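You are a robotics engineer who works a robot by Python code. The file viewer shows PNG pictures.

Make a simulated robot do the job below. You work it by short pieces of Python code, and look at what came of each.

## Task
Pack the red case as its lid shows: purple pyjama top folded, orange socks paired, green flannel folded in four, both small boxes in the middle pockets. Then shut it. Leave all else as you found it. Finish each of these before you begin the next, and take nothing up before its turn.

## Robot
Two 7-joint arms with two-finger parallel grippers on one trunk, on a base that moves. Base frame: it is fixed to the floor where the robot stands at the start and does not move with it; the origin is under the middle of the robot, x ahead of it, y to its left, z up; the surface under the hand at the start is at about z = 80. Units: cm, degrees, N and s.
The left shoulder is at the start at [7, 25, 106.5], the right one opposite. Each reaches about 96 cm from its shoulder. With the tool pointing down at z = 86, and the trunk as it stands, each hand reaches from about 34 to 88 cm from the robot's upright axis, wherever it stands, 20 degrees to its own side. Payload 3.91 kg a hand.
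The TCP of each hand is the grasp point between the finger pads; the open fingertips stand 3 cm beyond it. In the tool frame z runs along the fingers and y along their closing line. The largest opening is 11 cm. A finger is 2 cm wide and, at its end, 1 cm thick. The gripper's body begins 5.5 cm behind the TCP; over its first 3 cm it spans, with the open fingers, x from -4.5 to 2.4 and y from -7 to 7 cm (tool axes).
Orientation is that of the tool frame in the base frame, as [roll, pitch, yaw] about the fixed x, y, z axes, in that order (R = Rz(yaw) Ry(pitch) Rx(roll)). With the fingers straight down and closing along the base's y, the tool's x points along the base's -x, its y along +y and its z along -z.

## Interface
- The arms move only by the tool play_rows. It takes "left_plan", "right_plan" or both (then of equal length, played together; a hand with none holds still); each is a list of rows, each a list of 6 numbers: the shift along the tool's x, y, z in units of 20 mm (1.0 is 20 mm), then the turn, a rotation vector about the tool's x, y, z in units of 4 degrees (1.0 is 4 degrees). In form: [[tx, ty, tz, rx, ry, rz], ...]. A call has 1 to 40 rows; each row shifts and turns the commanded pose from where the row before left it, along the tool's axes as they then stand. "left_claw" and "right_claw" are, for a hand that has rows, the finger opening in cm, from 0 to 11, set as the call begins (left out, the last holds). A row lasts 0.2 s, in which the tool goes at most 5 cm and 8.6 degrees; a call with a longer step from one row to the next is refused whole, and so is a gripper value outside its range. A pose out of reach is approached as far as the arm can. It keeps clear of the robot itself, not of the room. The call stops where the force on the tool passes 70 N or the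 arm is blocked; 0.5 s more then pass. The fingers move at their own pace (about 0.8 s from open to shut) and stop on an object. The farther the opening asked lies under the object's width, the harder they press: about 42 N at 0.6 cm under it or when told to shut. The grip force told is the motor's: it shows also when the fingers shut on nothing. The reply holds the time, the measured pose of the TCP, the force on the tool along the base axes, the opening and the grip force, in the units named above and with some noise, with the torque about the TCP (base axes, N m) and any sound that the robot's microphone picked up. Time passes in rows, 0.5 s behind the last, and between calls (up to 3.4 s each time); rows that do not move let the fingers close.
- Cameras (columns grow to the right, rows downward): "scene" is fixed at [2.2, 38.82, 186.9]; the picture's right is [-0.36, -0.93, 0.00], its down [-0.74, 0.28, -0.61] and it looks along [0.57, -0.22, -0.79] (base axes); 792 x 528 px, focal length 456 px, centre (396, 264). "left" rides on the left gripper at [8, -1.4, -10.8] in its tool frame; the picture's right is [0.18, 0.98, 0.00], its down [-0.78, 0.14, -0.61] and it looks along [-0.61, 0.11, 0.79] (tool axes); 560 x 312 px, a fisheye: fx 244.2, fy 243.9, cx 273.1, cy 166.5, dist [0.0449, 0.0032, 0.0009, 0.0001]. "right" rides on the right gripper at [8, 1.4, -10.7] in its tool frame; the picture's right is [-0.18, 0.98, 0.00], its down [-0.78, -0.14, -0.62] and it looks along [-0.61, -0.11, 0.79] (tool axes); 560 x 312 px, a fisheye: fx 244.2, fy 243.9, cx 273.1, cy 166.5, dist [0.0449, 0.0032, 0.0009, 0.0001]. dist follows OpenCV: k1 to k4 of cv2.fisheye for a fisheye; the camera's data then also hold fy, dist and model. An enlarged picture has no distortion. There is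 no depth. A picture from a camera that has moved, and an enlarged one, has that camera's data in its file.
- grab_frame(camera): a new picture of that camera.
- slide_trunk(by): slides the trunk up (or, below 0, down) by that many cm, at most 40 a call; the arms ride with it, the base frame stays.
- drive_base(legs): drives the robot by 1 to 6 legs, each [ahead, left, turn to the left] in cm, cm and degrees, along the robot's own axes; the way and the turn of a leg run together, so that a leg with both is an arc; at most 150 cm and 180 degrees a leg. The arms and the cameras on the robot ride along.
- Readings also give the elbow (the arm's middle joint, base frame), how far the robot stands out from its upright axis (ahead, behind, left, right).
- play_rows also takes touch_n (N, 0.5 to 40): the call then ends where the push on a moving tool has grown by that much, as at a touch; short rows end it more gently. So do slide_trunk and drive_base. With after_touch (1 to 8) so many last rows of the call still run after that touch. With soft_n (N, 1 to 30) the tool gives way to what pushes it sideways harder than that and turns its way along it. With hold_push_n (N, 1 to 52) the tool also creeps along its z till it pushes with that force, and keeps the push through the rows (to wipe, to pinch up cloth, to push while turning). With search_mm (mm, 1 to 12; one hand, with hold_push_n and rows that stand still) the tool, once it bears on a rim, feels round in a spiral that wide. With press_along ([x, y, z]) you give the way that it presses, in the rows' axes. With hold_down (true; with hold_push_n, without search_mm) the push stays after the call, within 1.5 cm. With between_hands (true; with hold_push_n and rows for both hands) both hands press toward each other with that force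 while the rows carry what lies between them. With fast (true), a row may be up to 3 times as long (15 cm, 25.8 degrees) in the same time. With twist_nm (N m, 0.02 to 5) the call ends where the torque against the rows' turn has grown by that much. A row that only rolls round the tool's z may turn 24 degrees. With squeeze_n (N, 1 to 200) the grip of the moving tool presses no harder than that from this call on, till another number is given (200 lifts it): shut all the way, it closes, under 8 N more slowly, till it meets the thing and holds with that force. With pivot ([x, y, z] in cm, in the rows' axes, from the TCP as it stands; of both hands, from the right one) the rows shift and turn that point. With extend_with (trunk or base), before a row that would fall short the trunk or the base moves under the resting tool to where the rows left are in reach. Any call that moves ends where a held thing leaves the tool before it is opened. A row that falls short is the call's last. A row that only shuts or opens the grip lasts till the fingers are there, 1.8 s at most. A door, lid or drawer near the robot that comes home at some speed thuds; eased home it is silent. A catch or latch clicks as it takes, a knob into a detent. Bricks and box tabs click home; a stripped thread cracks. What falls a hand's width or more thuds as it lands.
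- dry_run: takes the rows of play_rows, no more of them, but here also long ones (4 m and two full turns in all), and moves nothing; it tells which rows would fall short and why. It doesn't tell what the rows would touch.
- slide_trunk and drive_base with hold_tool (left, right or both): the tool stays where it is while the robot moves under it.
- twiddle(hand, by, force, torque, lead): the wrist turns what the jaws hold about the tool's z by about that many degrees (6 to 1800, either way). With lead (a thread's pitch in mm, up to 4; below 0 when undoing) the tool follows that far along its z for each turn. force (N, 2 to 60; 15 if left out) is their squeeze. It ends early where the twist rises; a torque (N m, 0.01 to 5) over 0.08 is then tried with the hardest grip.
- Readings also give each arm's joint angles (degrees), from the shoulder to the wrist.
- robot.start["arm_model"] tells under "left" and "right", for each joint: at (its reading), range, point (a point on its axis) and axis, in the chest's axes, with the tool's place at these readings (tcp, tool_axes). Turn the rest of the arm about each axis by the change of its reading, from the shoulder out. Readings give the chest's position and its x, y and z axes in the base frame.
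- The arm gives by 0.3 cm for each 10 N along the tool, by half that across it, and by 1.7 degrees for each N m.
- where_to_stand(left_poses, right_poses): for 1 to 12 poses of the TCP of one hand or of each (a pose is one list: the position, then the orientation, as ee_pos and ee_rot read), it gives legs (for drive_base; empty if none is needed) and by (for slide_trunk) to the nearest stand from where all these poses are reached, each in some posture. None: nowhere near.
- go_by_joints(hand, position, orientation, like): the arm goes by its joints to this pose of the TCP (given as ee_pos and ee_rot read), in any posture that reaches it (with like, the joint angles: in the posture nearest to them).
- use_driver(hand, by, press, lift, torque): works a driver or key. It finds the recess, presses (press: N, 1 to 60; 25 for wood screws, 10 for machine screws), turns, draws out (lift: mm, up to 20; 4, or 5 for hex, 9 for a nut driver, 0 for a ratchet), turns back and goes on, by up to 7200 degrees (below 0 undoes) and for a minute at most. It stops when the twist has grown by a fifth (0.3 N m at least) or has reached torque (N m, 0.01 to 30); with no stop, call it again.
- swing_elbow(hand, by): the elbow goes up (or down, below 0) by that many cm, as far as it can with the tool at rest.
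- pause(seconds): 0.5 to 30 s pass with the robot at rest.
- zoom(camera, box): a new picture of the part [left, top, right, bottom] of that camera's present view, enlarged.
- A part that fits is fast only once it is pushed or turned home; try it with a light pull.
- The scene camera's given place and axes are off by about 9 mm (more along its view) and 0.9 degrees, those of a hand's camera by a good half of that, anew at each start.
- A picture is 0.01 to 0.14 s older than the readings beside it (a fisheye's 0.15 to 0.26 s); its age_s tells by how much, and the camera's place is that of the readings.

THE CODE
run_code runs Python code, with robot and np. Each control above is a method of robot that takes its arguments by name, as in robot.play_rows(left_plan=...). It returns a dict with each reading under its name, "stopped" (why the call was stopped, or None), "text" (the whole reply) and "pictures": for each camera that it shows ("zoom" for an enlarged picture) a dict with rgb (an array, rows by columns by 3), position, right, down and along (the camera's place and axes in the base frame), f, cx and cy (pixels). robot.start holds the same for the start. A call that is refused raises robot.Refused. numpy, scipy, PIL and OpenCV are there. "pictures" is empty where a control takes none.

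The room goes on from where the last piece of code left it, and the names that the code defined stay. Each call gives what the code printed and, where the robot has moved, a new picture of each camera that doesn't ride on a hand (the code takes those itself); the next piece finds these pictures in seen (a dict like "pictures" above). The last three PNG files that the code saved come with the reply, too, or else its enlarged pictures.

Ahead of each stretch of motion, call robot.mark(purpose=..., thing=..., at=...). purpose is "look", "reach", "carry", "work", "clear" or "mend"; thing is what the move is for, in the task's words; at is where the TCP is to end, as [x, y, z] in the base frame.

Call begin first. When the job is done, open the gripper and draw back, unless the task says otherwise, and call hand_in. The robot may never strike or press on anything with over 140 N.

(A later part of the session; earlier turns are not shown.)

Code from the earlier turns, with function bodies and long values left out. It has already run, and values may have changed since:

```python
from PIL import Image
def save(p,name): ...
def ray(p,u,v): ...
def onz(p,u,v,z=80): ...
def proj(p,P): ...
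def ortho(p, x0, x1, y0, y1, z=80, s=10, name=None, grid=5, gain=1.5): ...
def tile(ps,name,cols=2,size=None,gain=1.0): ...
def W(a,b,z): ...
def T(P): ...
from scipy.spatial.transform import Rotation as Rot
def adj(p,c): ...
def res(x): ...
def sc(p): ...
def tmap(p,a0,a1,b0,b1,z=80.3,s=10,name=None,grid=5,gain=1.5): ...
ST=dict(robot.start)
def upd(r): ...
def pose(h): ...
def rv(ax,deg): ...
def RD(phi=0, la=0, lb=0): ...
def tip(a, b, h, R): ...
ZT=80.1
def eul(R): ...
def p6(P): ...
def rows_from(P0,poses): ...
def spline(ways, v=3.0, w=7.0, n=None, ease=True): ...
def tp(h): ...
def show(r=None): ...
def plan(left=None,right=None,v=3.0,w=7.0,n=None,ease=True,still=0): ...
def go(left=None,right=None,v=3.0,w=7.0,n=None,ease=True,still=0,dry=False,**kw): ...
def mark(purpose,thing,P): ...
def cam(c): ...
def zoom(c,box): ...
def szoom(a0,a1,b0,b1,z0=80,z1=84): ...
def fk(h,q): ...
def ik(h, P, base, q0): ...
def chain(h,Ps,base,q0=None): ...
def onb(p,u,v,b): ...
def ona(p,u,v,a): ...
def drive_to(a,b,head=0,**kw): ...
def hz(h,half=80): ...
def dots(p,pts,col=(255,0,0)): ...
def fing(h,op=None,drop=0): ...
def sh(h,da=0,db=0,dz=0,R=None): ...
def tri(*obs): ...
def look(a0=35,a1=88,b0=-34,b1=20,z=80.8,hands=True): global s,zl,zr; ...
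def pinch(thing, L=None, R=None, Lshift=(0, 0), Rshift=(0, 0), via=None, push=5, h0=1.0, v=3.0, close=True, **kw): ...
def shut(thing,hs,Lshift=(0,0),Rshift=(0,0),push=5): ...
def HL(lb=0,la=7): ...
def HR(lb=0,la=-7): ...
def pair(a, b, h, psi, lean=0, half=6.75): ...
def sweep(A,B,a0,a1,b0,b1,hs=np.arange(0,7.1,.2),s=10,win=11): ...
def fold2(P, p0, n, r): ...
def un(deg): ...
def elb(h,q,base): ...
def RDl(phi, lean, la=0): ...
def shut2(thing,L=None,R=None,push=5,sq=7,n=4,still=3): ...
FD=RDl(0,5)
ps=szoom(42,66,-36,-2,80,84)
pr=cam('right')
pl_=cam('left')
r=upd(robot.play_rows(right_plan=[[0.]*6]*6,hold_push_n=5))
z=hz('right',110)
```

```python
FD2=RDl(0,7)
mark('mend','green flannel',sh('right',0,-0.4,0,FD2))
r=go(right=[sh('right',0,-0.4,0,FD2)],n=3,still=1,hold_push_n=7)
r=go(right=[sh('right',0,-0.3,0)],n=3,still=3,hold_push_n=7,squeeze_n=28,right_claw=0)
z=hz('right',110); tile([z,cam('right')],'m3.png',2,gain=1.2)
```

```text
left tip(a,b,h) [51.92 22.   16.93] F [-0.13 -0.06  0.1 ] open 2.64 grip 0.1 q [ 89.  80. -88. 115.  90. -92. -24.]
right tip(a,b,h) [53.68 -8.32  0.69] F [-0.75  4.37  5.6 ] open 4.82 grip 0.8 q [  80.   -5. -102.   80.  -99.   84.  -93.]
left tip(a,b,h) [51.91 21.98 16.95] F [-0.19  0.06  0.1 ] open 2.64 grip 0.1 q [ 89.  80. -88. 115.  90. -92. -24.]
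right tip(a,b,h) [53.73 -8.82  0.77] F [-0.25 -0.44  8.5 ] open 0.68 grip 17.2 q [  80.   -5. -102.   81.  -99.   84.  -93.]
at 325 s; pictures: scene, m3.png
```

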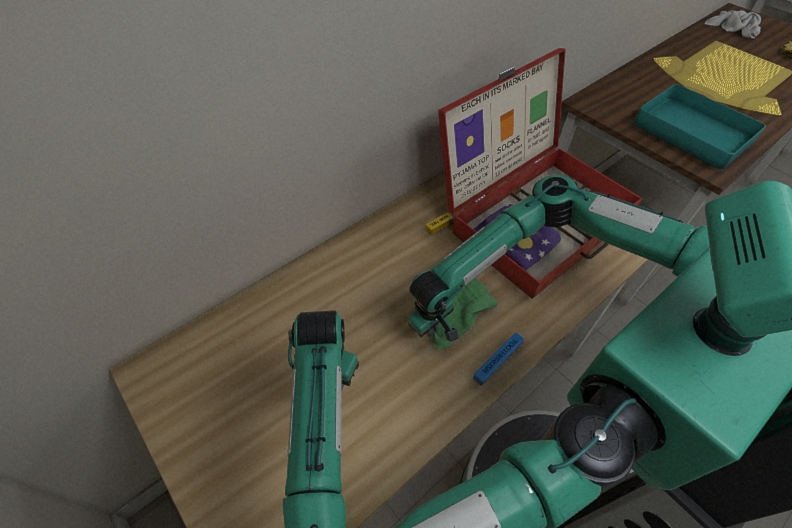

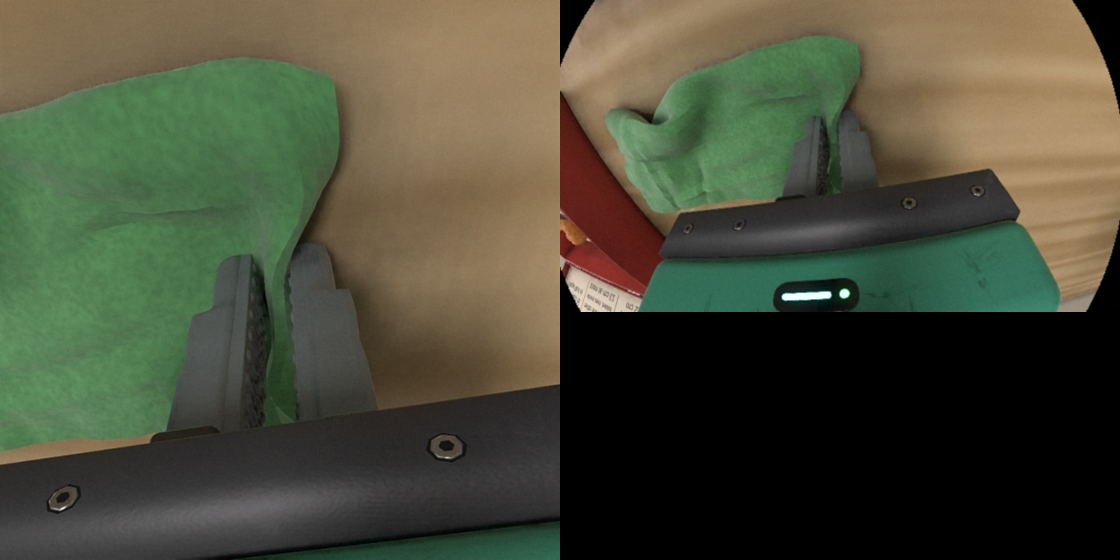

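```python
F0=RD(0,0,0)
way=[tip(53.6,-10.5,8,RDl(0,5)),tip(53.4,-17,20,RDl(0,2)),tip(53.3,-27,31,F0)]
print(robot.dry_run(**plan(right=way,v=2.5))['text'][:300])
mark('mend','green flannel',way[-1])
r=go(right=way,v=2.5,still=3)
ps=szoom(42,66,-38,-16,80,114)
tile([ps,cam('right'),cam('left')],'m3.png',2,gain=1.3)
```

```text
every row is in reach
left tip(a,b,h) [51.95 21.98 16.94] F [-0.19  0.06  0.1 ] open 2.64 grip 0.0 q [ 89.  80. -88. 115.  90. -92. -25.]
right tip(a,b,h) [ 53.28 -27.13  30.58] F [-0.09  0.35 -0.2 ] open 0.44 grip 27.8 q [101.  26. -80. 107. -76. 101. -97.]
at 329 s; pictures: scene, m3.png
```

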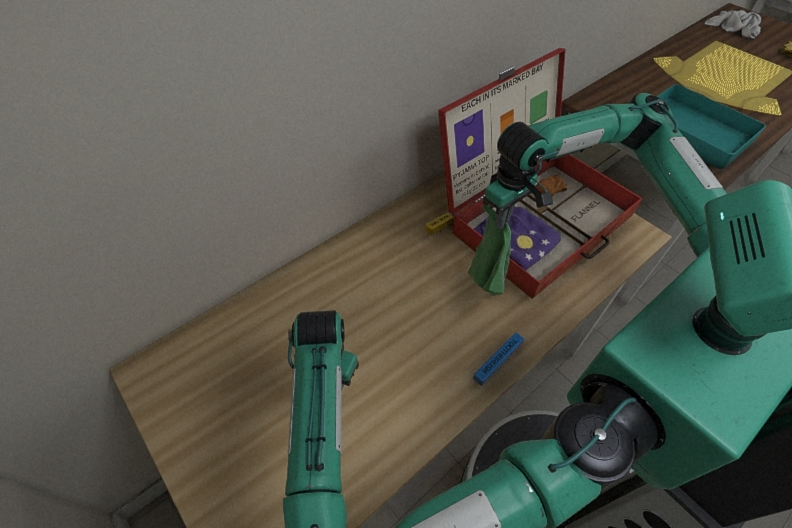

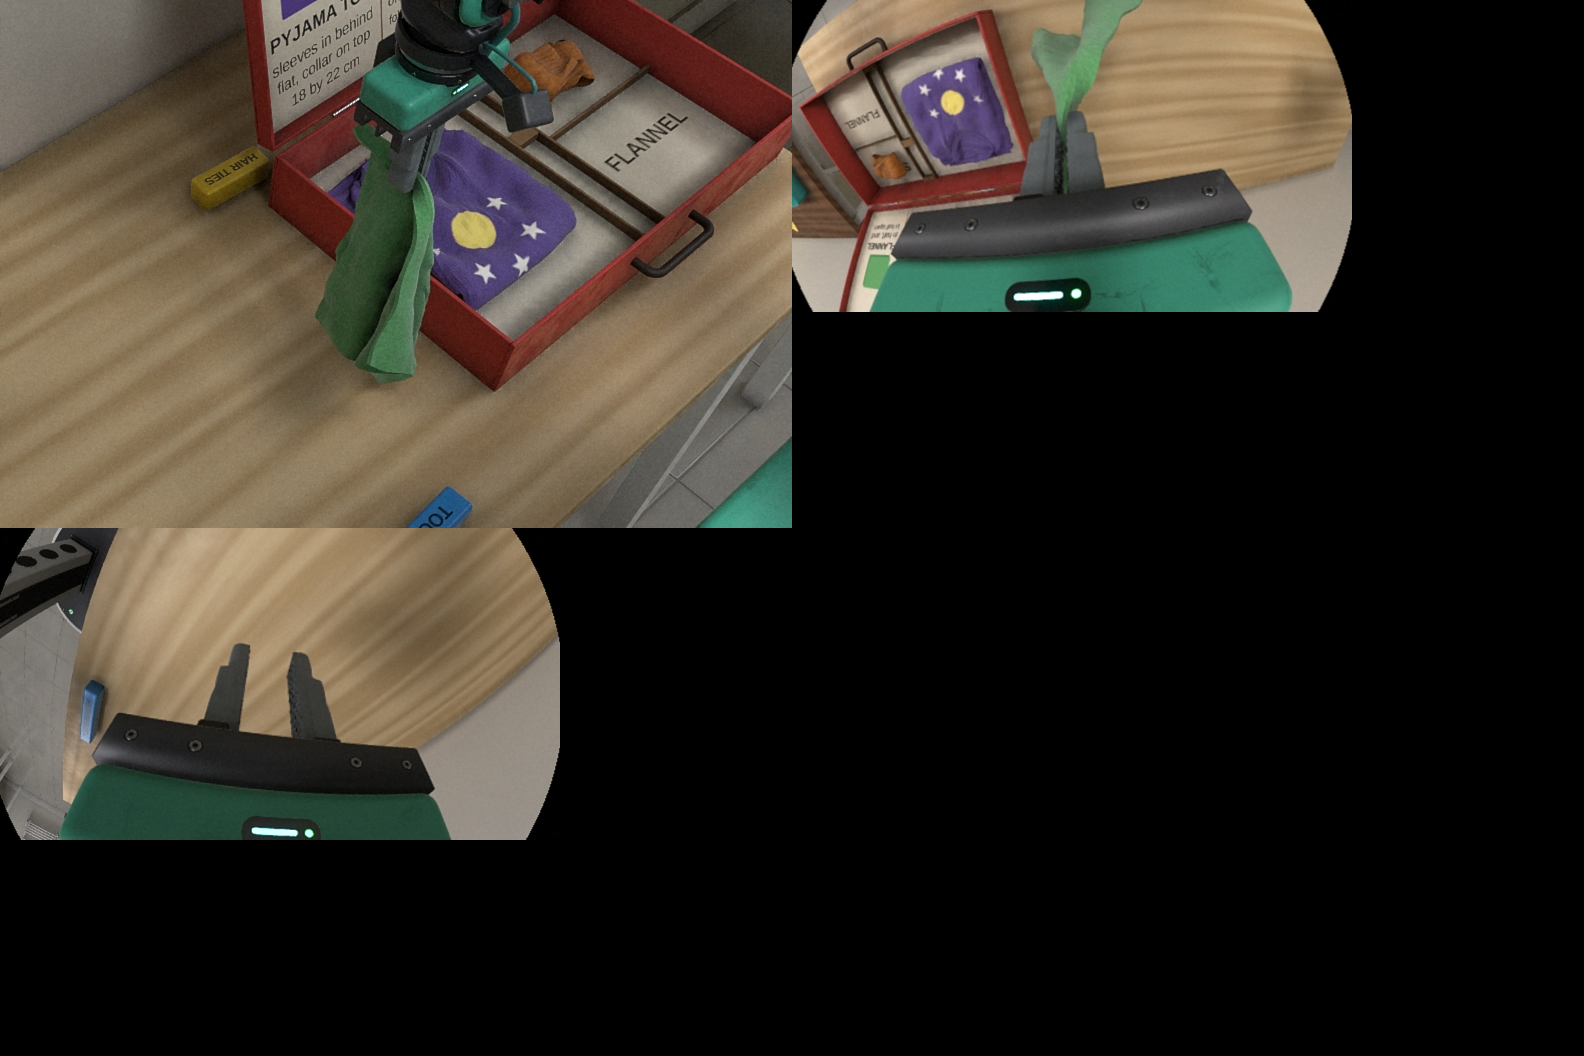

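```python
p1=sc(zoom('scene',[455,195,535,305]))
p2=zoom('right',[200,0,380,140])
tile([p1,p2],'m3.png',2,gain=1.5)
```

```text
at 332 s; pictures: m3.png
```

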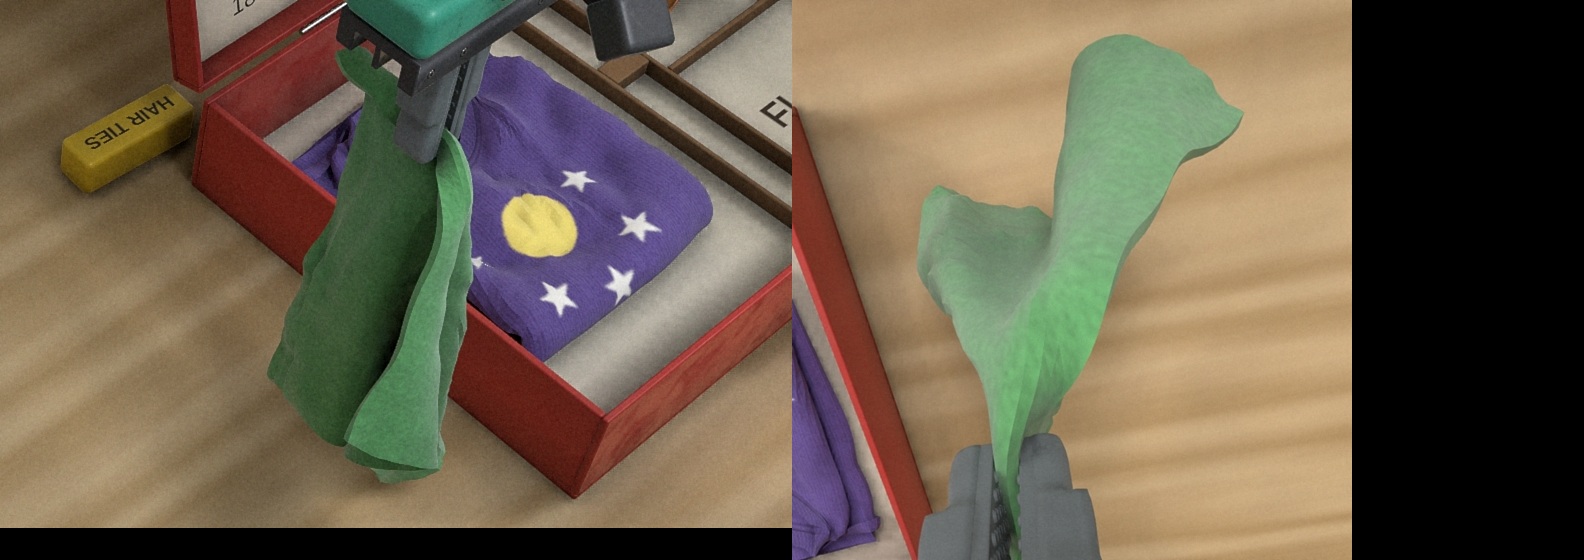

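```python
A=[(268,378),(335,445),(347,440),(442,466),(385,482),(338,55),(470,200),(450,135)]
B=[(1240-792,115),(1120-792,38),(930-792,190),(1050-792,215),(922-792,260),(1075-792,70)]
for a in A:
    print(a,[ (b,np.round(tri((p1,*a),(p2,*b)),1)) for b in B if tri((p1,*a),(p2,*b))[3]<0.8])
for a in A:
    print(a,'on b=-27:',np.round(T(onb(p1,*a,-27))-[0,0,ZT],1))
p3=sc(zoom('scene',[460,215,520,300]))
tile([p3],'m3.png',1,gain=2.2)
```

```text
(268, 378) []
(335, 445) [((448, 115), array([ 47.5, -18.3,  18.7,   0.4])), ((258, 215), array([ 51. , -24.6,   8.7,   0.8]))]
(347, 440) [((448, 115), array([ 47.3, -18.6,  19.3,   0.2])), ((258, 215), array([ 50.6, -24.7,   9.7,   0.5]))]
(442, 466) [((328, 38), array([ 44.3, -22.1,  17.4,   0.2])), ((138, 190), array([ 48.6, -31. ,   3.9,   0.1])), ((283, 70), array([ 44.9, -23.5,  15.4,   0.1]))]
(385, 482) [((130, 260), array([ 53.6, -34.2,  -6.6,   0. ]))]
(338, 55) []
(470, 200) [((448, 115), array([ 46.6, -22.7,  34.3,   0.6])), ((258, 215), array([ 47.8, -25.1,  31.4,   0.8]))]
(450, 135) []
(268, 378) on b=-27: [ 58.8 -27.    5.2]
(335, 445) on b=-27: [ 53.3 -27.    4.5]
(347, 440) on b=-27: [ 52.7 -27.    5.7]
(442, 466) on b=-27: [ 46.7 -27.   10. ]
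(385, 482) on b=-27: [ 49.6 -27.    5. ]
(338, 55) on b=-27: [ 58.8 -27.   31.4]
(470, 200) on b=-27: [ 49.7 -27.   28.8]
(450, 135) on b=-27: [ 51.7 -27.   31.7]
at 332 s; pictures: m3.png
```

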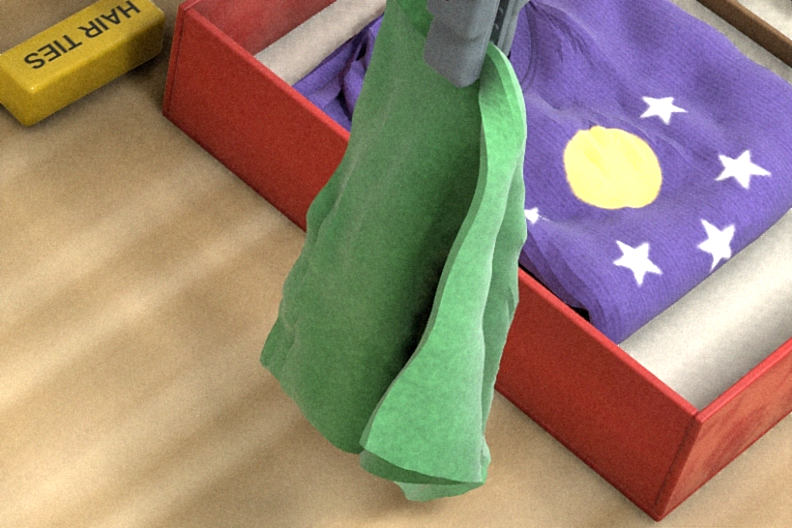

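```python
def V(t): return W(t[0],t[1],t[2])
def nrm(v): v=np.array(v,float); return v/np.linalg.norm(v)
C2=np.array([47.3,-18.6,19.3])
# points along the held edge, from both pictures
for a in [(352,432),(375,375),(398,325),(415,270),(432,230),(440,180)]:
    best=[]
    for b in [(448,118),(425,148),(392,163),(370,195),(345,240),(322,275),(300,335),(280,380),(262,410)]:
        t=tri((p1,*a),(p2,*b)); best.append((t[3],b,np.round(t,1)))
    print(a,sorted(best,key=lambda x:x[0])[0])
d1=nrm([2.7,-6.4,8.7]); d2=nrm([-3,-3.5,-1.9]); pp=nrm(d2-(d2@d1)*d1)
zt=nrm(np.cos(np.radians(15))*pp+np.sin(np.radians(15))*d1); xt=nrm(-d1-(-d1@zt)*zt); yt=np.cross(zt,xt)
RG=np.stack([V(xt),V(yt),V(zt)],1); print(xt,yt,zt)
G=C2+1.8*d1+2.5*pp; pre=G-9*zt; print(G,pre)
way=[tip(*pre,RG),tip(*G,RG)]
print(robot.dry_run(**plan(left=way,v=3))['text'][:600])
chain('left',way,(3.4,-22.35,0,118.5))
```

```text
(352, 432) (np.float64(0.022153430833756094), (392, 163), array([ 48.3, -20.1,  17.6,   0. ]))
(375, 375) (np.float64(0.04260106328086376), (370, 195), array([ 48.7, -21.5,  20.8,   0. ]))
(398, 325) (np.float64(0.1276699640609573), (345, 240), array([ 49.2, -22.8,  23.3,   0.1]))
(415, 270) (np.float64(0.053680245409317866), (322, 275), array([ 49.5, -23.8,  26.3,   0.1]))
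(432, 230) (np.float64(0.21036724192396966), (300, 335), array([ 50.1, -24.7,  28.3,   0.2]))
(440, 180) (np.float64(0.0688641527719969), (280, 380), array([ 50.5, -25.4,  30.7,   0.1]))
[-0.39  0.37 -0.85] [ 0.77 -0.38 -0.52] [-0.51 -0.85 -0.14]
[ 46.26 -21.45  19.83] [ 50.84 -13.8   21.05]
every row is in reach
left [ 52.37 -11.25 101.56] [ 56.  46. -65.  97. 149. -76. -54.] err 0.00
left [ 47.78 -18.9  100.34] [ 55.  41. -68. 105. 144. -64. -50.] err 0.00
at 332 s; pictures: scene
```

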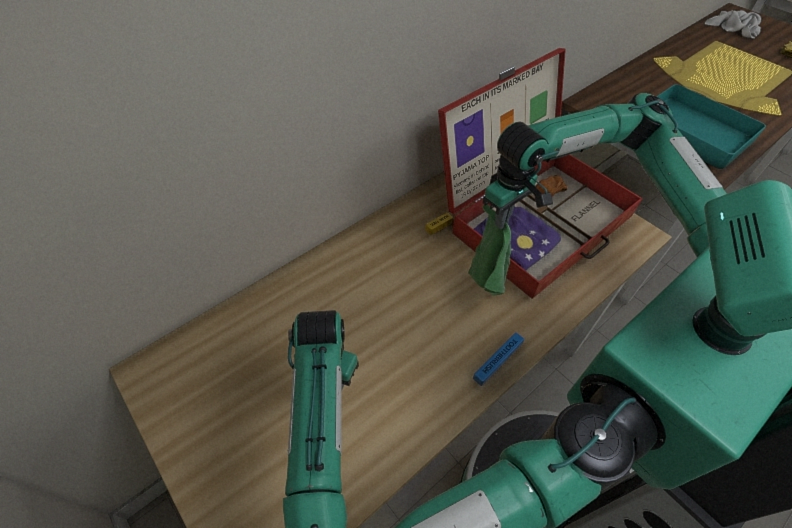

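```python
pre=G-10*zt+np.array([0,0,-0.7])
mark('mend','green flannel',tip(*pre,RG))
R0=pose('left')[1]
Rm=R0@Rot.from_rotvec(0.55*Rot.from_matrix(R0.T@RG).as_rotvec()).as_matrix()
way=[tip(52,2,19.5,Rm),tip(*pre,RG)]
t=robot.dry_run(**plan(left=way,v=3))['text']; print(t[:200])
if 'every row' in t:
    r=go(left=way,v=3,left_claw=4.5,still=2)
    pL=cam('left'); zL=hz('left',110)
    tile([pL,zL],'m3.png',2,gain=1.4)
    print(T(np.array(ST['left_elbow'])) if 'left_elbow' in ST else list(ST))
```

```text
every row is in reach
left tip(a,b,h) [ 51.44 -13.    20.58] F [ 0.19 -0.06 -0.3 ] open 4.53 grip 0.1 q [ 61.  49. -71.  98. 153. -74. -58.]
right tip(a,b,h) [ 53.26 -27.15  30.57] F [-0.25  0.19 -0.2 ] open 0.44 grip 28.0 q [101.  25. -80. 107. -76. 101. -97.]
[ 35.71  31.45 105.41]
at 336 s; pictures: scene, m3.png
```

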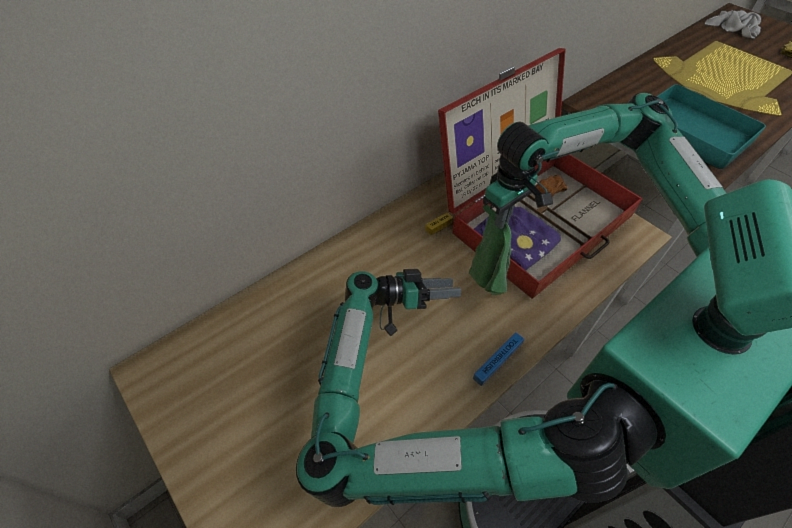

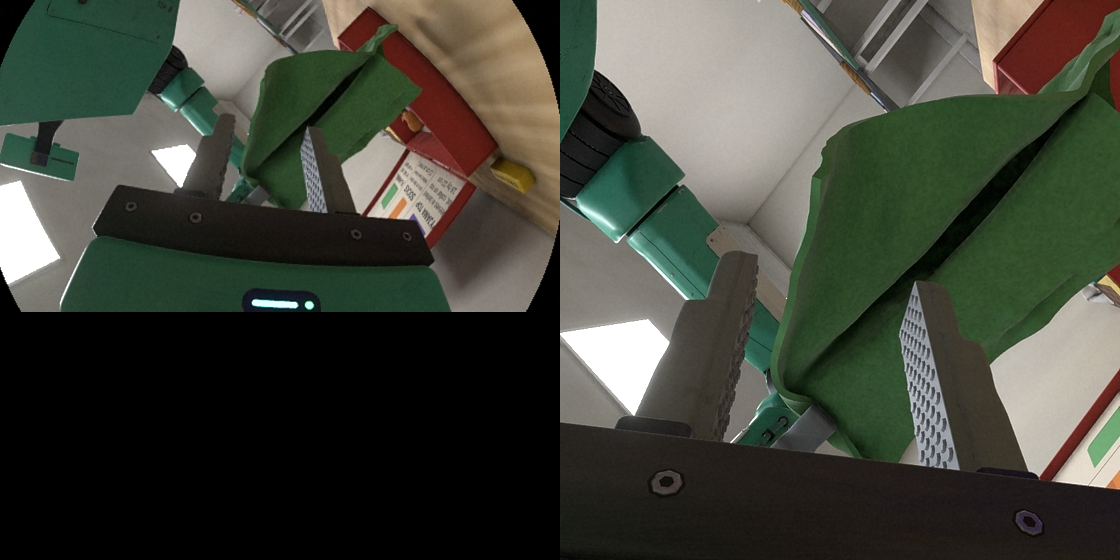

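```python
zL=zoom('left',[215,20,395,200])
zR=zoom('right',[200,0,380,140])
zS=sc(zoom('scene',[460,215,520,300]))
tile([zL,zR,zS],'m3.png',3,gain=1.8)
print(zL['rgb'].shape,zR['rgb'].shape)
```

```text
(560, 560, 3) (560, 560, 3)
at 336 s; pictures: none, as the robot has not moved
```

View /workdir/runs/start0/m3.png

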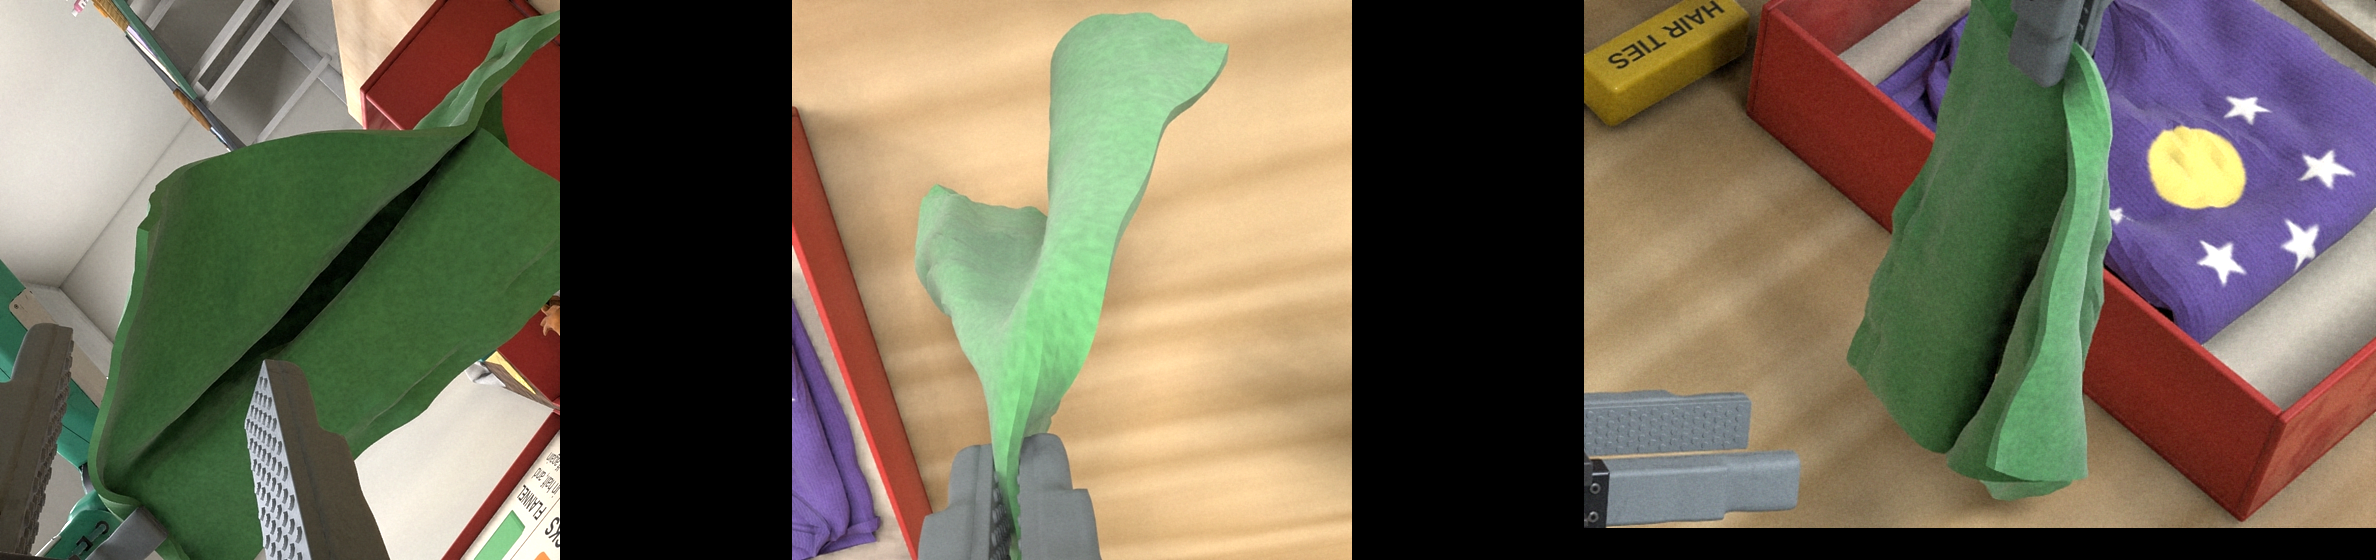

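```python
print('corner',tri((zL,143,228),(zR,435,47),(zS,404,467)), tri((zL,143,228),(zS,404,467)), tri((zL,143,228),(zR,435,47)), tri((zR,435,47),(zS,404,467)))
def match(pa,uv,pb,poly,n=200):
    poly=np.array(poly,float); s=np.linspace(0,len(poly)-1,n); Q=np.stack([np.interp(s,range(len(poly)),poly[:,k]) for k in(0,1)],1)
    ts=[tri((pa,*uv),(pb,*q)) for q in Q]; i=int(np.argmin([t[3] for t in ts])); return np.round(ts[i],1),np.round(Q[i])
edgeS=[(404,467),(420,410),(435,370),(452,300),(468,250),(485,190),(484,130),(492,70)]
for uv in [(140,250),(133,300),(118,350),(110,400),(97,450)]: print('D edge',match(zL,uv,zS,edgeS))
longS=[(404,467),(440,479),(475,482),(502,478)]
longR=[(435,47),(410,40),(395,25),(365,18),(330,14),(295,16),(270,40)]
for uv in [(150,205),(158,185),(185,168),(240,150),(320,133)]: print('long edge',match(zL,uv,zS,longS),match(zL,uv,zR,longR))
robot.pause(seconds=0.5) if False else None
z2=zoom('left',[215,20,395,200]); z3=zoom('right',[200,0,380,140])
tile([z2,z3],'m3.png',2,gain=1.8)
```

```text
corner [ 45.72 -19.1   19.25   0.39] [ 45.94 -19.03  19.23   0.04] [ 45.59 -19.27  19.32   0.28] [ 45.59 -19.04  19.31   0.29]
D edge (array([ 46.2, -19.5,  19.9,   0. ]), array([411., 443.]))
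D edge (array([ 46.8, -20.6,  21.6,   0. ]), array([427., 392.]))
D edge (array([ 47.4, -21.6,  23.6,   0. ]), array([443., 338.]))
D edge (array([ 48.2, -22.9,  25.8,   0. ]), array([462., 269.]))
D edge (array([ 48.9, -24.2,  28.5,   0. ]), array([484., 192.]))
long edge (array([ 45.4, -19.8,  18.6,   0. ]), array([426., 474.])) (array([ 43.9, -23.4,  19. ,   0. ]), array([290.,  21.]))
long edge (array([ 44.8, -20.7,  18. ,   0. ]), array([452., 480.])) (array([ 43.8, -23.1,  18.2,   0. ]), array([298.,  16.]))
long edge (array([ 44.7, -21.7,  17. ,   0. ]), array([466., 481.])) (array([ 44. , -23.6,  17.1,   0. ]), array([279.,  31.]))
long edge (array([ 45.6, -22.6,  15.2,   0. ]), array([457., 480.])) (array([ 44.6, -24. ,  15.2,   0.5]), array([270.,  40.]))
long edge (array([ 47.2, -23.5,  12.9,   0. ]), array([431., 476.])) (array([ 45.5, -24.1,  12.8,   1.5]), array([270.,  40.]))
at 336 s; pictures: m3.png
```

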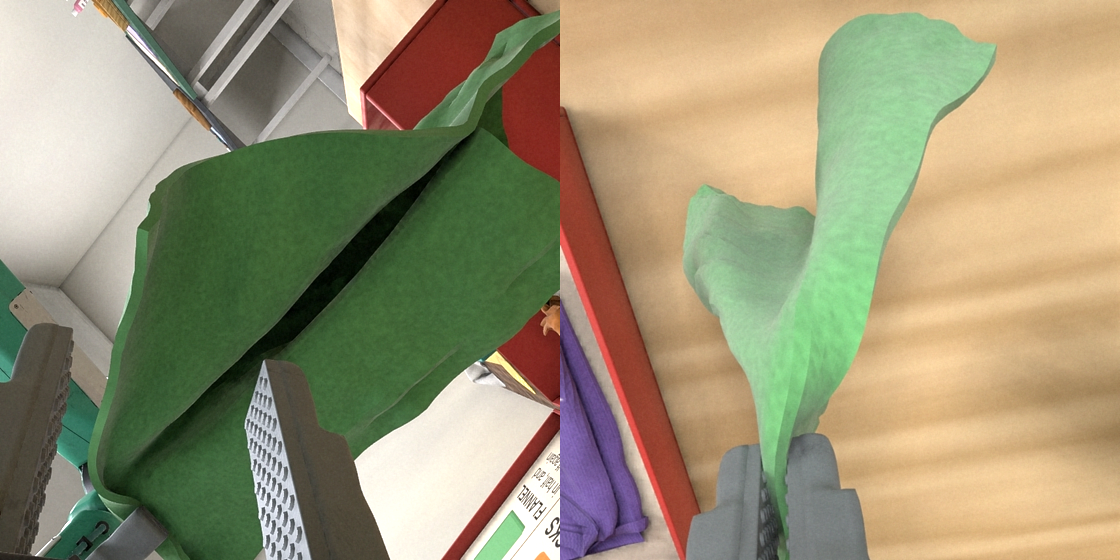

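```python
C2=np.array([45.8,-19.1,19.25]); d1=nrm([1.6,-2.5,4.35]); d2=nrm([-1,-1.6,-1.25]); pp=nrm(d2-(d2@d1)*d1)
zt=nrm(np.cos(np.radians(15))*pp+np.sin(np.radians(15))*d1); xt=nrm(-d1-(-d1@zt)*zt); yt=np.cross(zt,xt)
RG=np.stack([V(xt),V(yt),V(zt)],1)
G=C2+2.1*d1+2.6*pp; print(G,xt,yt,zt)
way=[tip(*(G-4.5*zt),RG),tip(*G,RG)]
mark('mend','green flannel',way[-1])
t=robot.dry_run(**plan(left=way,v=2))['text']; print(t[:200])
r=go(left=way,v=2,still=1)
z2=hz('left',90); z3=zoom('right',[200,0,380,140]); zS=sc(zoom('scene',[460,235,520,300]))
tile([z2,z3,zS],'m3.png',3,gain=1.6)
```

```text
[ 45.46 -22.32  20.07] [-0.39  0.24 -0.89] [ 0.88 -0.2  -0.44] [-0.29 -0.95 -0.13]
every row is in reach
left tip(a,b,h) [ 45.45 -22.39  20.05] F [ 0.13 -0.25 -0.1 ] open 4.53 grip 0.2 q [ 51.  48. -67. 118. 138. -44. -49.]
right tip(a,b,h) [ 53.27 -27.16  30.56] F [-0.51  0.06 -0.4 ] open 0.44 grip 27.7 q [101.  25. -80. 107. -76. 101. -97.]
at 338 s; pictures: scene
```

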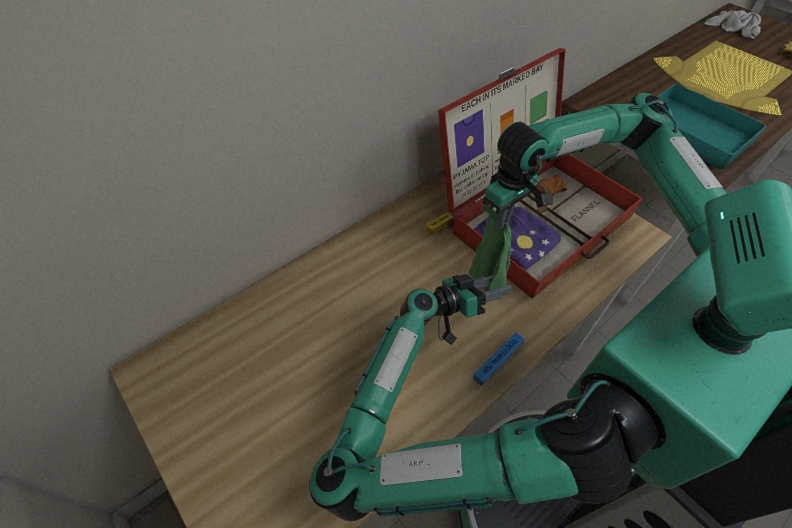

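View /workdir/runs/start0/m3.png

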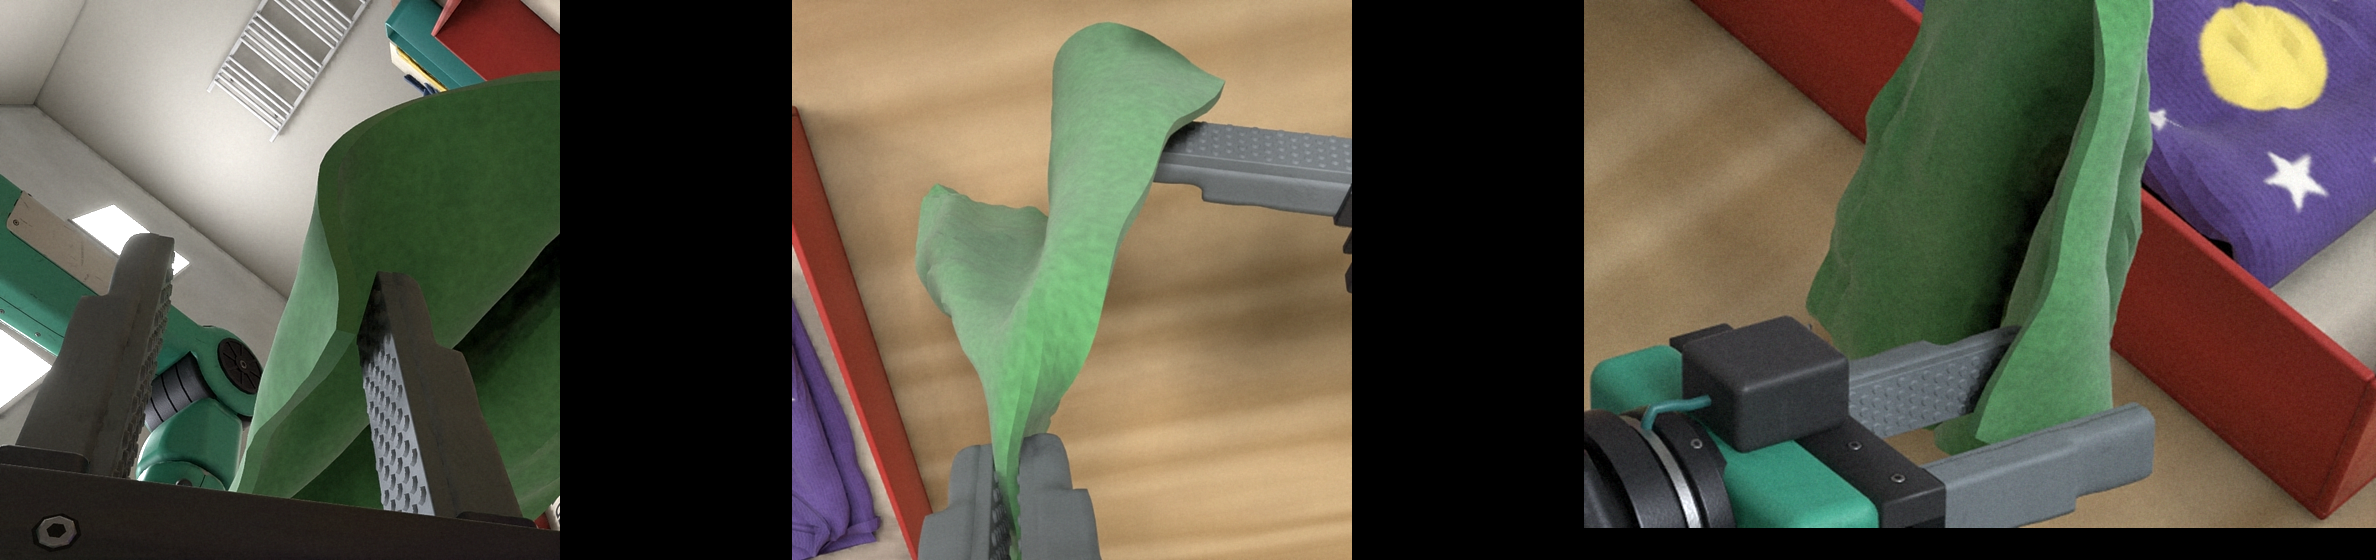

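```python
c=tri((z2,338,335),(z3,432,80),(zS,393,437)); print(c, tri((z2,338,335),(zS,393,437)))
p,R=pose('left'); print('in tool',R.T@(W(c[0],c[1],c[2]+ZT)-p))
```

```text
[ 46.39 -19.13  18.97   0.27] [ 46.55 -19.16  18.96   0.04]
in tool [ 1.35  0.64 -0.23]
at 338 s; pictures: none, as the robot has not moved
```

```python
mark('mend','green flannel',pose('left'))
r=upd(robot.play_rows(left_plan=[[0.]*6]*6,left_claw=0,squeeze_n=25)); show(r)
RLh=RD(0,-16,0)
def slerp(Ra,Rb,f): return Ra@Rot.from_rotvec(f*Rot.from_matrix(Ra.T@Rb).as_rotvec()).as_matrix()
wl=[tip(40,-20.5,24.5,slerp(RG,RLh,0.5)),tip(37,-22,29,RLh)]
wr=[tip(53.2,-25,29.7,F0),tip(53.0,-22,29,F0)]
t=robot.dry_run(**plan(left=wl,right=wr,v=2.5,w=6))['text']; print(t[:400])
chain('left',wl,(3.4,-22.35,0,118.5));
B2=(-14,18,0,118.5)
print('at new base')
chain('left',[tip(28.7,b,h,RD(0,-16,lb)) for b,h,lb in[(-6,26,0),(10,14,10),(31,5,20),(21,10,0),(11,1.2,-20)]],B2)
chain('right',[tip(44.8,b,h,RD(0,0,lb)) for b,h,lb in[(-6,26,0),(10,14,10),(31,5,20),(21,10,0),(11,1.2,-20)]],B2);
```

```text
left tip(a,b,h) [ 45.51 -22.37  20.05] F [ 0.03 -0.22 -0.1 ] open 0.33 grip 25.9 q [ 50.  48. -67. 118. 138. -44. -49.]
right tip(a,b,h) [ 53.28 -27.17  30.56] F [-0.57  0.19 -0.4 ] open 0.44 grip 27.8 q [101.  25. -80. 107. -76. 101. -97.]
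left hand would fall short: row 9, 10, 11, 12, 13, 14, 15, 16, 17, 18, 19, 20 (row 9: joint 4 at its end (1 is at the shoulder); short by 0.7 cm and 4.0 degrees; another posture of the arm reaches the last pose; with extend_with the robot looks for a place from which the rows are in reach)
left [ 39.37 -18.36 106.61] [ 75.  47. -72. 142.  75. -57.  60.] err 2.22
left [ 36.17 -22.   111.98] [109.  16. -82. 133.  98. -94. 118.] err 0.00
at new base
left [ 27.87  -6.   108.98] [ 120.  -17. -101.   88.  105.  -75.  102.] err 0.00
left [27.89 10.52 96.94] [ 110.    7. -113.  120.   77.  -60.  116.] err 0.00
left [27.92 32.03 87.81] [ 102.   46. -131.  135.   49.  -43.  102.] err 0.00
left [27.87 21.   92.98] [ 108.   16. -120.  127.   73.  -65.  115.] err 0.00
left [27.92  9.97 84.01] [  97.  -12. -123.  100.   84.  -80.  115.] err 0.00
right [ 44.8  -6.  109.1] [  95.   46.  -84.   99.  -84.  100. -126.] err 0.00
right [44.8  10.52 97.05] [  88.   22.  -92.   93.  -95.   97. -110.] err 0.00
right [44.8  32.03 87.92] [  81.  -15.  -99.   54. -100.   98. -110.] err 0.00
right [44.8 21.  93.1] [  82.   12.  -89.   85.  -98.   89. -107.] err 0.00
right [44.8   9.97 84.12] [  69.   34.  -85.   94.  -97.   67. -122.] err 0.00
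at 341 s; pictures: scene
```

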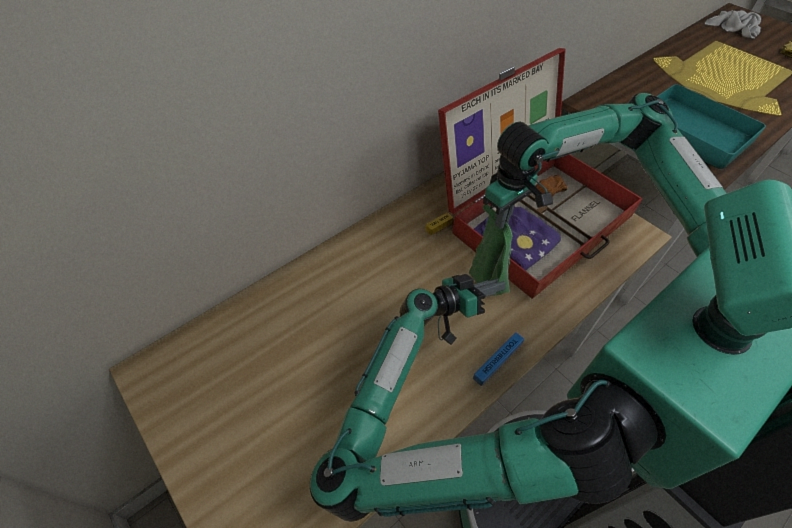

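```python
wl=[tip(45.7,-22,24,slerp(RG,RLh,0.5)),tip(46.1,-22,28,RLh)]
wr=[tip(59.3,-24.5,29.3,F0),tip(62.2,-22,28,F0)]
t=robot.dry_run(**plan(left=wl,right=wr,v=2.5,w=6.5))['text']; print(t[:400])
chain('left',wl,(3.4,-22.35,0,118.5));
if 'every row' in t:
    mark('mend','green flannel',wl[-1])
    r=go(left=wl,right=wr,v=2.5,w=6.5,still=2)
    ps=szoom(40,72,-30,-14,82,114)
    tile([ps,cam('right'),cam('left')],'m3.png',2,gain=1.3)
```

```text
every row is in reach
left [ 45.07 -19.86 106.11] [ 61.  41. -58. 137.  71. -67.  54.] err 0.00
left [ 45.27 -22.   110.98] [  89.   17.  -71.  123.   84. -110.  103.] err 0.00
left tip(a,b,h) [ 46.02 -21.96  27.87] F [ 0.73 -0.03  0.  ] open 0.29 grip 24.6 q [116.  20. -94. 125.  96. -84. 105.]
right tip(a,b,h) [ 62.16 -22.    28.09] F [-1.17  0.29  0.1 ] open 0.44 grip 27.8 q [  98.   16.  -83.   88.  -82.   99. -107.]
at 346 s; pictures: scene, m3.png
```

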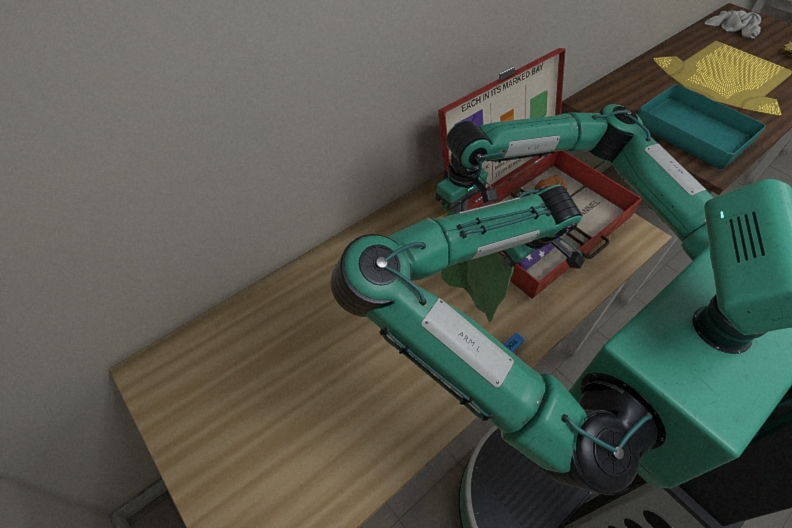

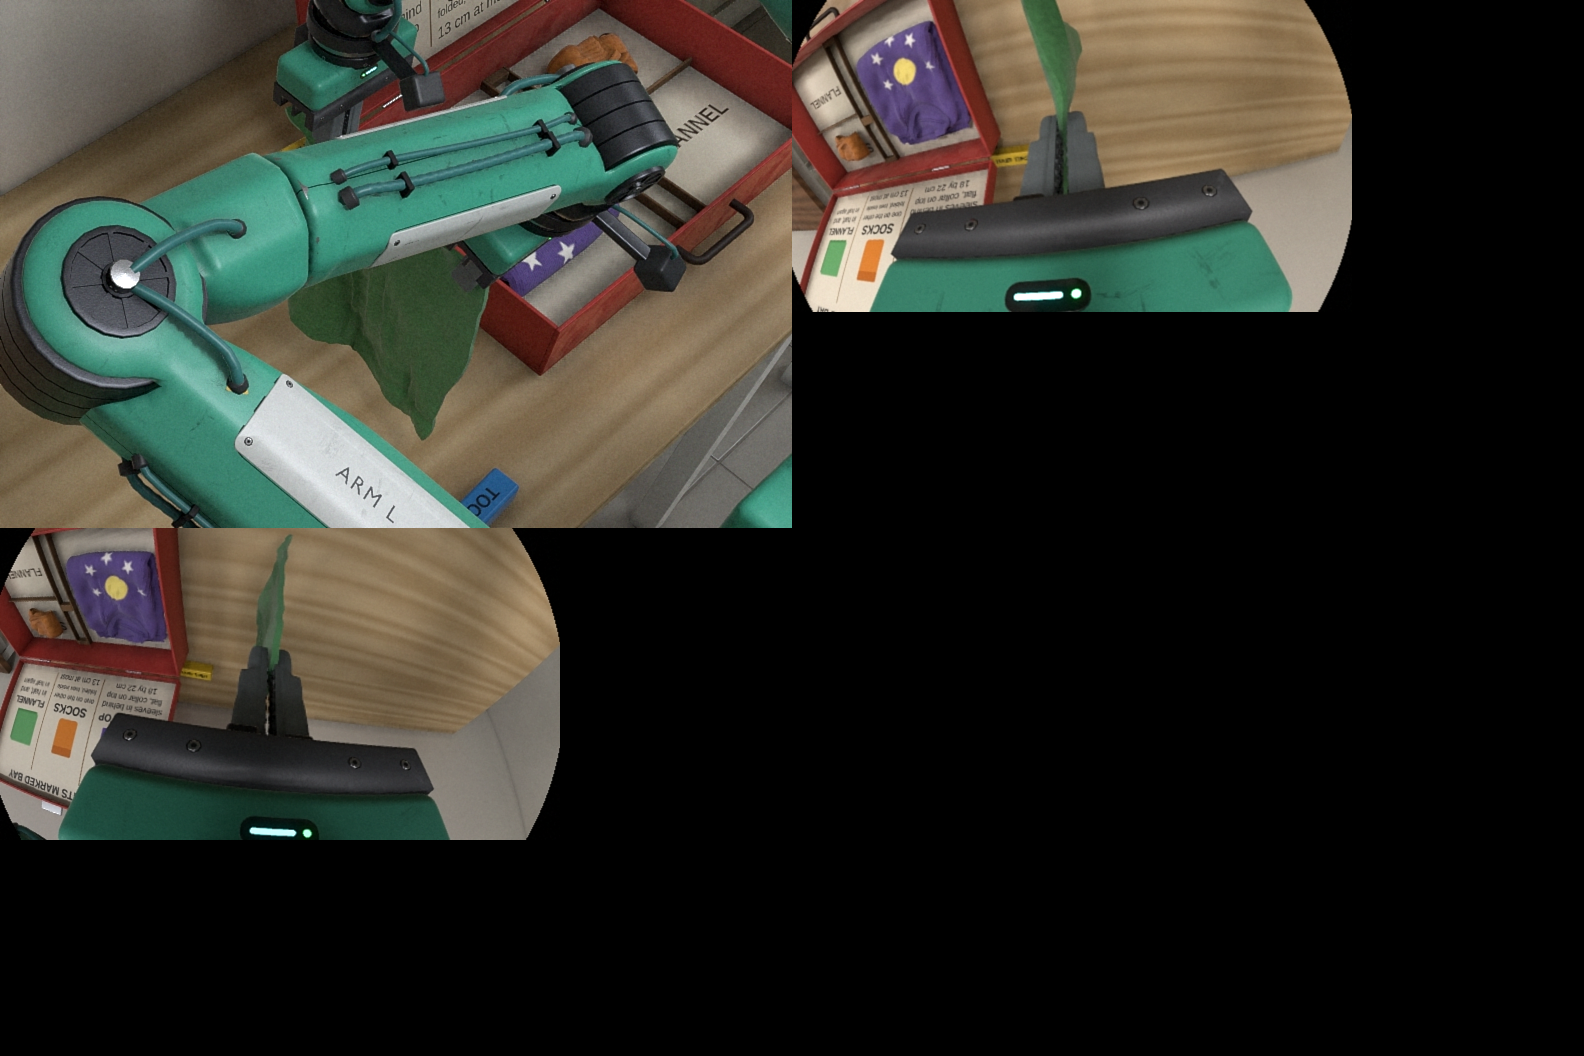

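```python
for ba in(-14,-20):
  for rel in(4,-2,-12):
    print('base a',ba,'rel',rel)
    chain('right',[tip(40,rel,12,RD(-45,-20,0)),tip(29,rel,-1,RD(-90,-45,0)),tip(38,rel,12,RD(-90,0,0)),tip(49,rel,1.3,RD(-90,25,0))],(ba,0,0,118.5))
print(robot.start['arm_model']['right'])
print({k:ST[k] for k in ST if 'out' in k or 'chest' in k or 'robot' in k})
```

```text
base a -14 rel 4
right [38.97  4.   94.92] [  80.   14.  -89.  106. -119.   92.  -44.] err 0.00
right [26.88  4.   81.22] [  67.    8. -114.  118. -162.  102.   28.] err 0.00
right [38.   4.  95.1] [  72.   12.  -75.   97. -107.  102.   -9.] err 0.00
right [50.27  4.   84.12] [  69.   -5.  -73.   40. -100.  104.  -46.] err 0.00
base a -14 rel -2
right [38.97 -2.   94.92] [  79.   23.  -87.  112. -120.   92.  -47.] err 0.00
right [26.88 -2.   81.22] [  74.   14. -121.  125. -162.   98.   34.] err 0.00
right [38.  -2.  95.1] [  78.   22.  -82.  103. -100.   96.  -10.] err 0.00
right [50.27 -2.   84.12] [ 71.   5. -81.  50. -91. 101. -45.] err 0.00
base a -14 rel -12
right [ 38.97 -12.    94.92] [  78.   38.  -86.  120. -119.   88.  -54.] err 0.00
right [ 26.88 -12.    81.22] [  93.   13. -145.  133. -162.   87.   56.] err 0.27
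right [ 38.  -12.   95.1] [  96.   35. -105.  110.  -89.   78.  -15.] err 0.00
right [ 50.27 -12.    84.12] [  80.   17. -101.   59.  -74.   92.  -49.] err 0.00
base a -20 rel 4
right [38.97  4.   94.92] [  82.   14.  -89.   96. -118.   87.  -52.] err 0.00
right [26.88  4.   81.22] [  68.   11. -109.  113. -162.   94.   21.] err 0.00
right [38.   4.  95.1] [  73.   10.  -74.   86. -108.  101.  -18.] err 0.00
right [50.27  4.   84.12] [  75.  -19.  -71.    6. -104.  100.  -65.] err 1.70
base a -20 rel -2
right [38.97 -2.   94.92] [  81.   22.  -88.  102. -118.   87.  -54.] err 0.00
right [26.88 -2.   81.22] [  73.   18. -115.  119. -162.   91.   26.] err 0.00
right [38.  -2.  95.1] [  77.   19.  -80.   92. -102.   96.  -19.] err 0.00
right [50.27 -2.   84.12] [ 75. -13. -78.   8. -98. 102. -68.] err 0.04
base a -20 rel -12
right [ 38.97 -12.    94.92] [  80.   36.  -87.  109. -118.   84.  -61.] err 0.00
right [ 26.88 -12.    81.22] [  94.   19. -141.  127. -162.   78.   47.] err 0.01
right [ 38.  -12.   95.1] [  94.   32. -102.   99.  -88.   80.  -24.] err 0.00
right [ 50.27 -12.    84.12] [ 79.   6. -98.  34. -77.  98. -62.] err 0.00
{'at': [68.59, 73.33, -56.44, 117.11, -89.54, 103.72, -137.99], 'range': [[-66.0, 170.0], [-23.0, 147.0], [-147.0, 147.0], [2.0, 144.0], [-164.0, 164.0], [-115.0, 115.0], [-172.0, 172.0]], 'point': [[6.71, -17.45, 0.05], [6.71, -25.01, 0.05], [9.92, -36.5, -1.2], [19.29, -62.85, -3.66], [29.14, -56.65, -0.7], [47.22, -40.31, 5.55], [47.28, -40.28, 0.06]], 'axis': [[0.0, -1.0, -0.0001], [-0.3625, 0.0, -0.932], [0.2673, -0.958, -0.104], [-0.1915, -0.1586, 0.9686], [0.7188, 0.6493, 0.2485], [-0.6698, 0.7426, -0.0027], [0.0104, 0.0058, -0.9999]], 'slides': [False, False, False, False, False, False, False], 'tcp': [47.42, -40.2, -13.44], 'tool_axes':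 [[-0.9999, -0.0007, -0.0104], [-0.0008, 1.0, 0.0058], [0.0104, 0.0058, -0.9999]]}
{'robot x, y, heading': [10.37, -20.1, 18.0], 'stands out': [63.0, 29.0, 44.0, 41.0], 'chest position': [10.96, -19.71, 118.22], 'chest axes': [[0.9506, 0.3103, -0.0042], [-0.3103, 0.9506, -0.0001], [0.0039, 0.0014, 1.0]], "left joints allow a turn about the tool's z of": [270.0, -70.0], "right joints allow a turn about the tool's z of": [310.0, -60.0]}
at 346 s; pictures: none, as the robot has not moved
```

```python
mark('mend','green flannel',tip(28.7,4,28,RLh))
r=drive_to(-14,4); show(r); print(T([*ST['robot x, y, heading'][:2],0]),ST['robot x, y, heading'])
tile([cam('right'),cam('left')],'m3.png',2,gain=1.3)
```

```text
left tip(a,b,h) [28.77  5.03 27.88] F [ 0.76  0.06 -0.1 ] open 0.29 grip 24.8 q [116.  20. -94. 125.  96. -84. 105.]
right tip(a,b,h) [44.84  5.13 28.08] F [-0.76  0.26 -0.1 ] open 0.44 grip 27.1 q [  98.   15.  -83.   88.  -82.   99. -107.]
[-13.6    4.09   0.  ] [-14.19, -0.46, 18.5]
at 349 s; pictures: scene, m3.png
```

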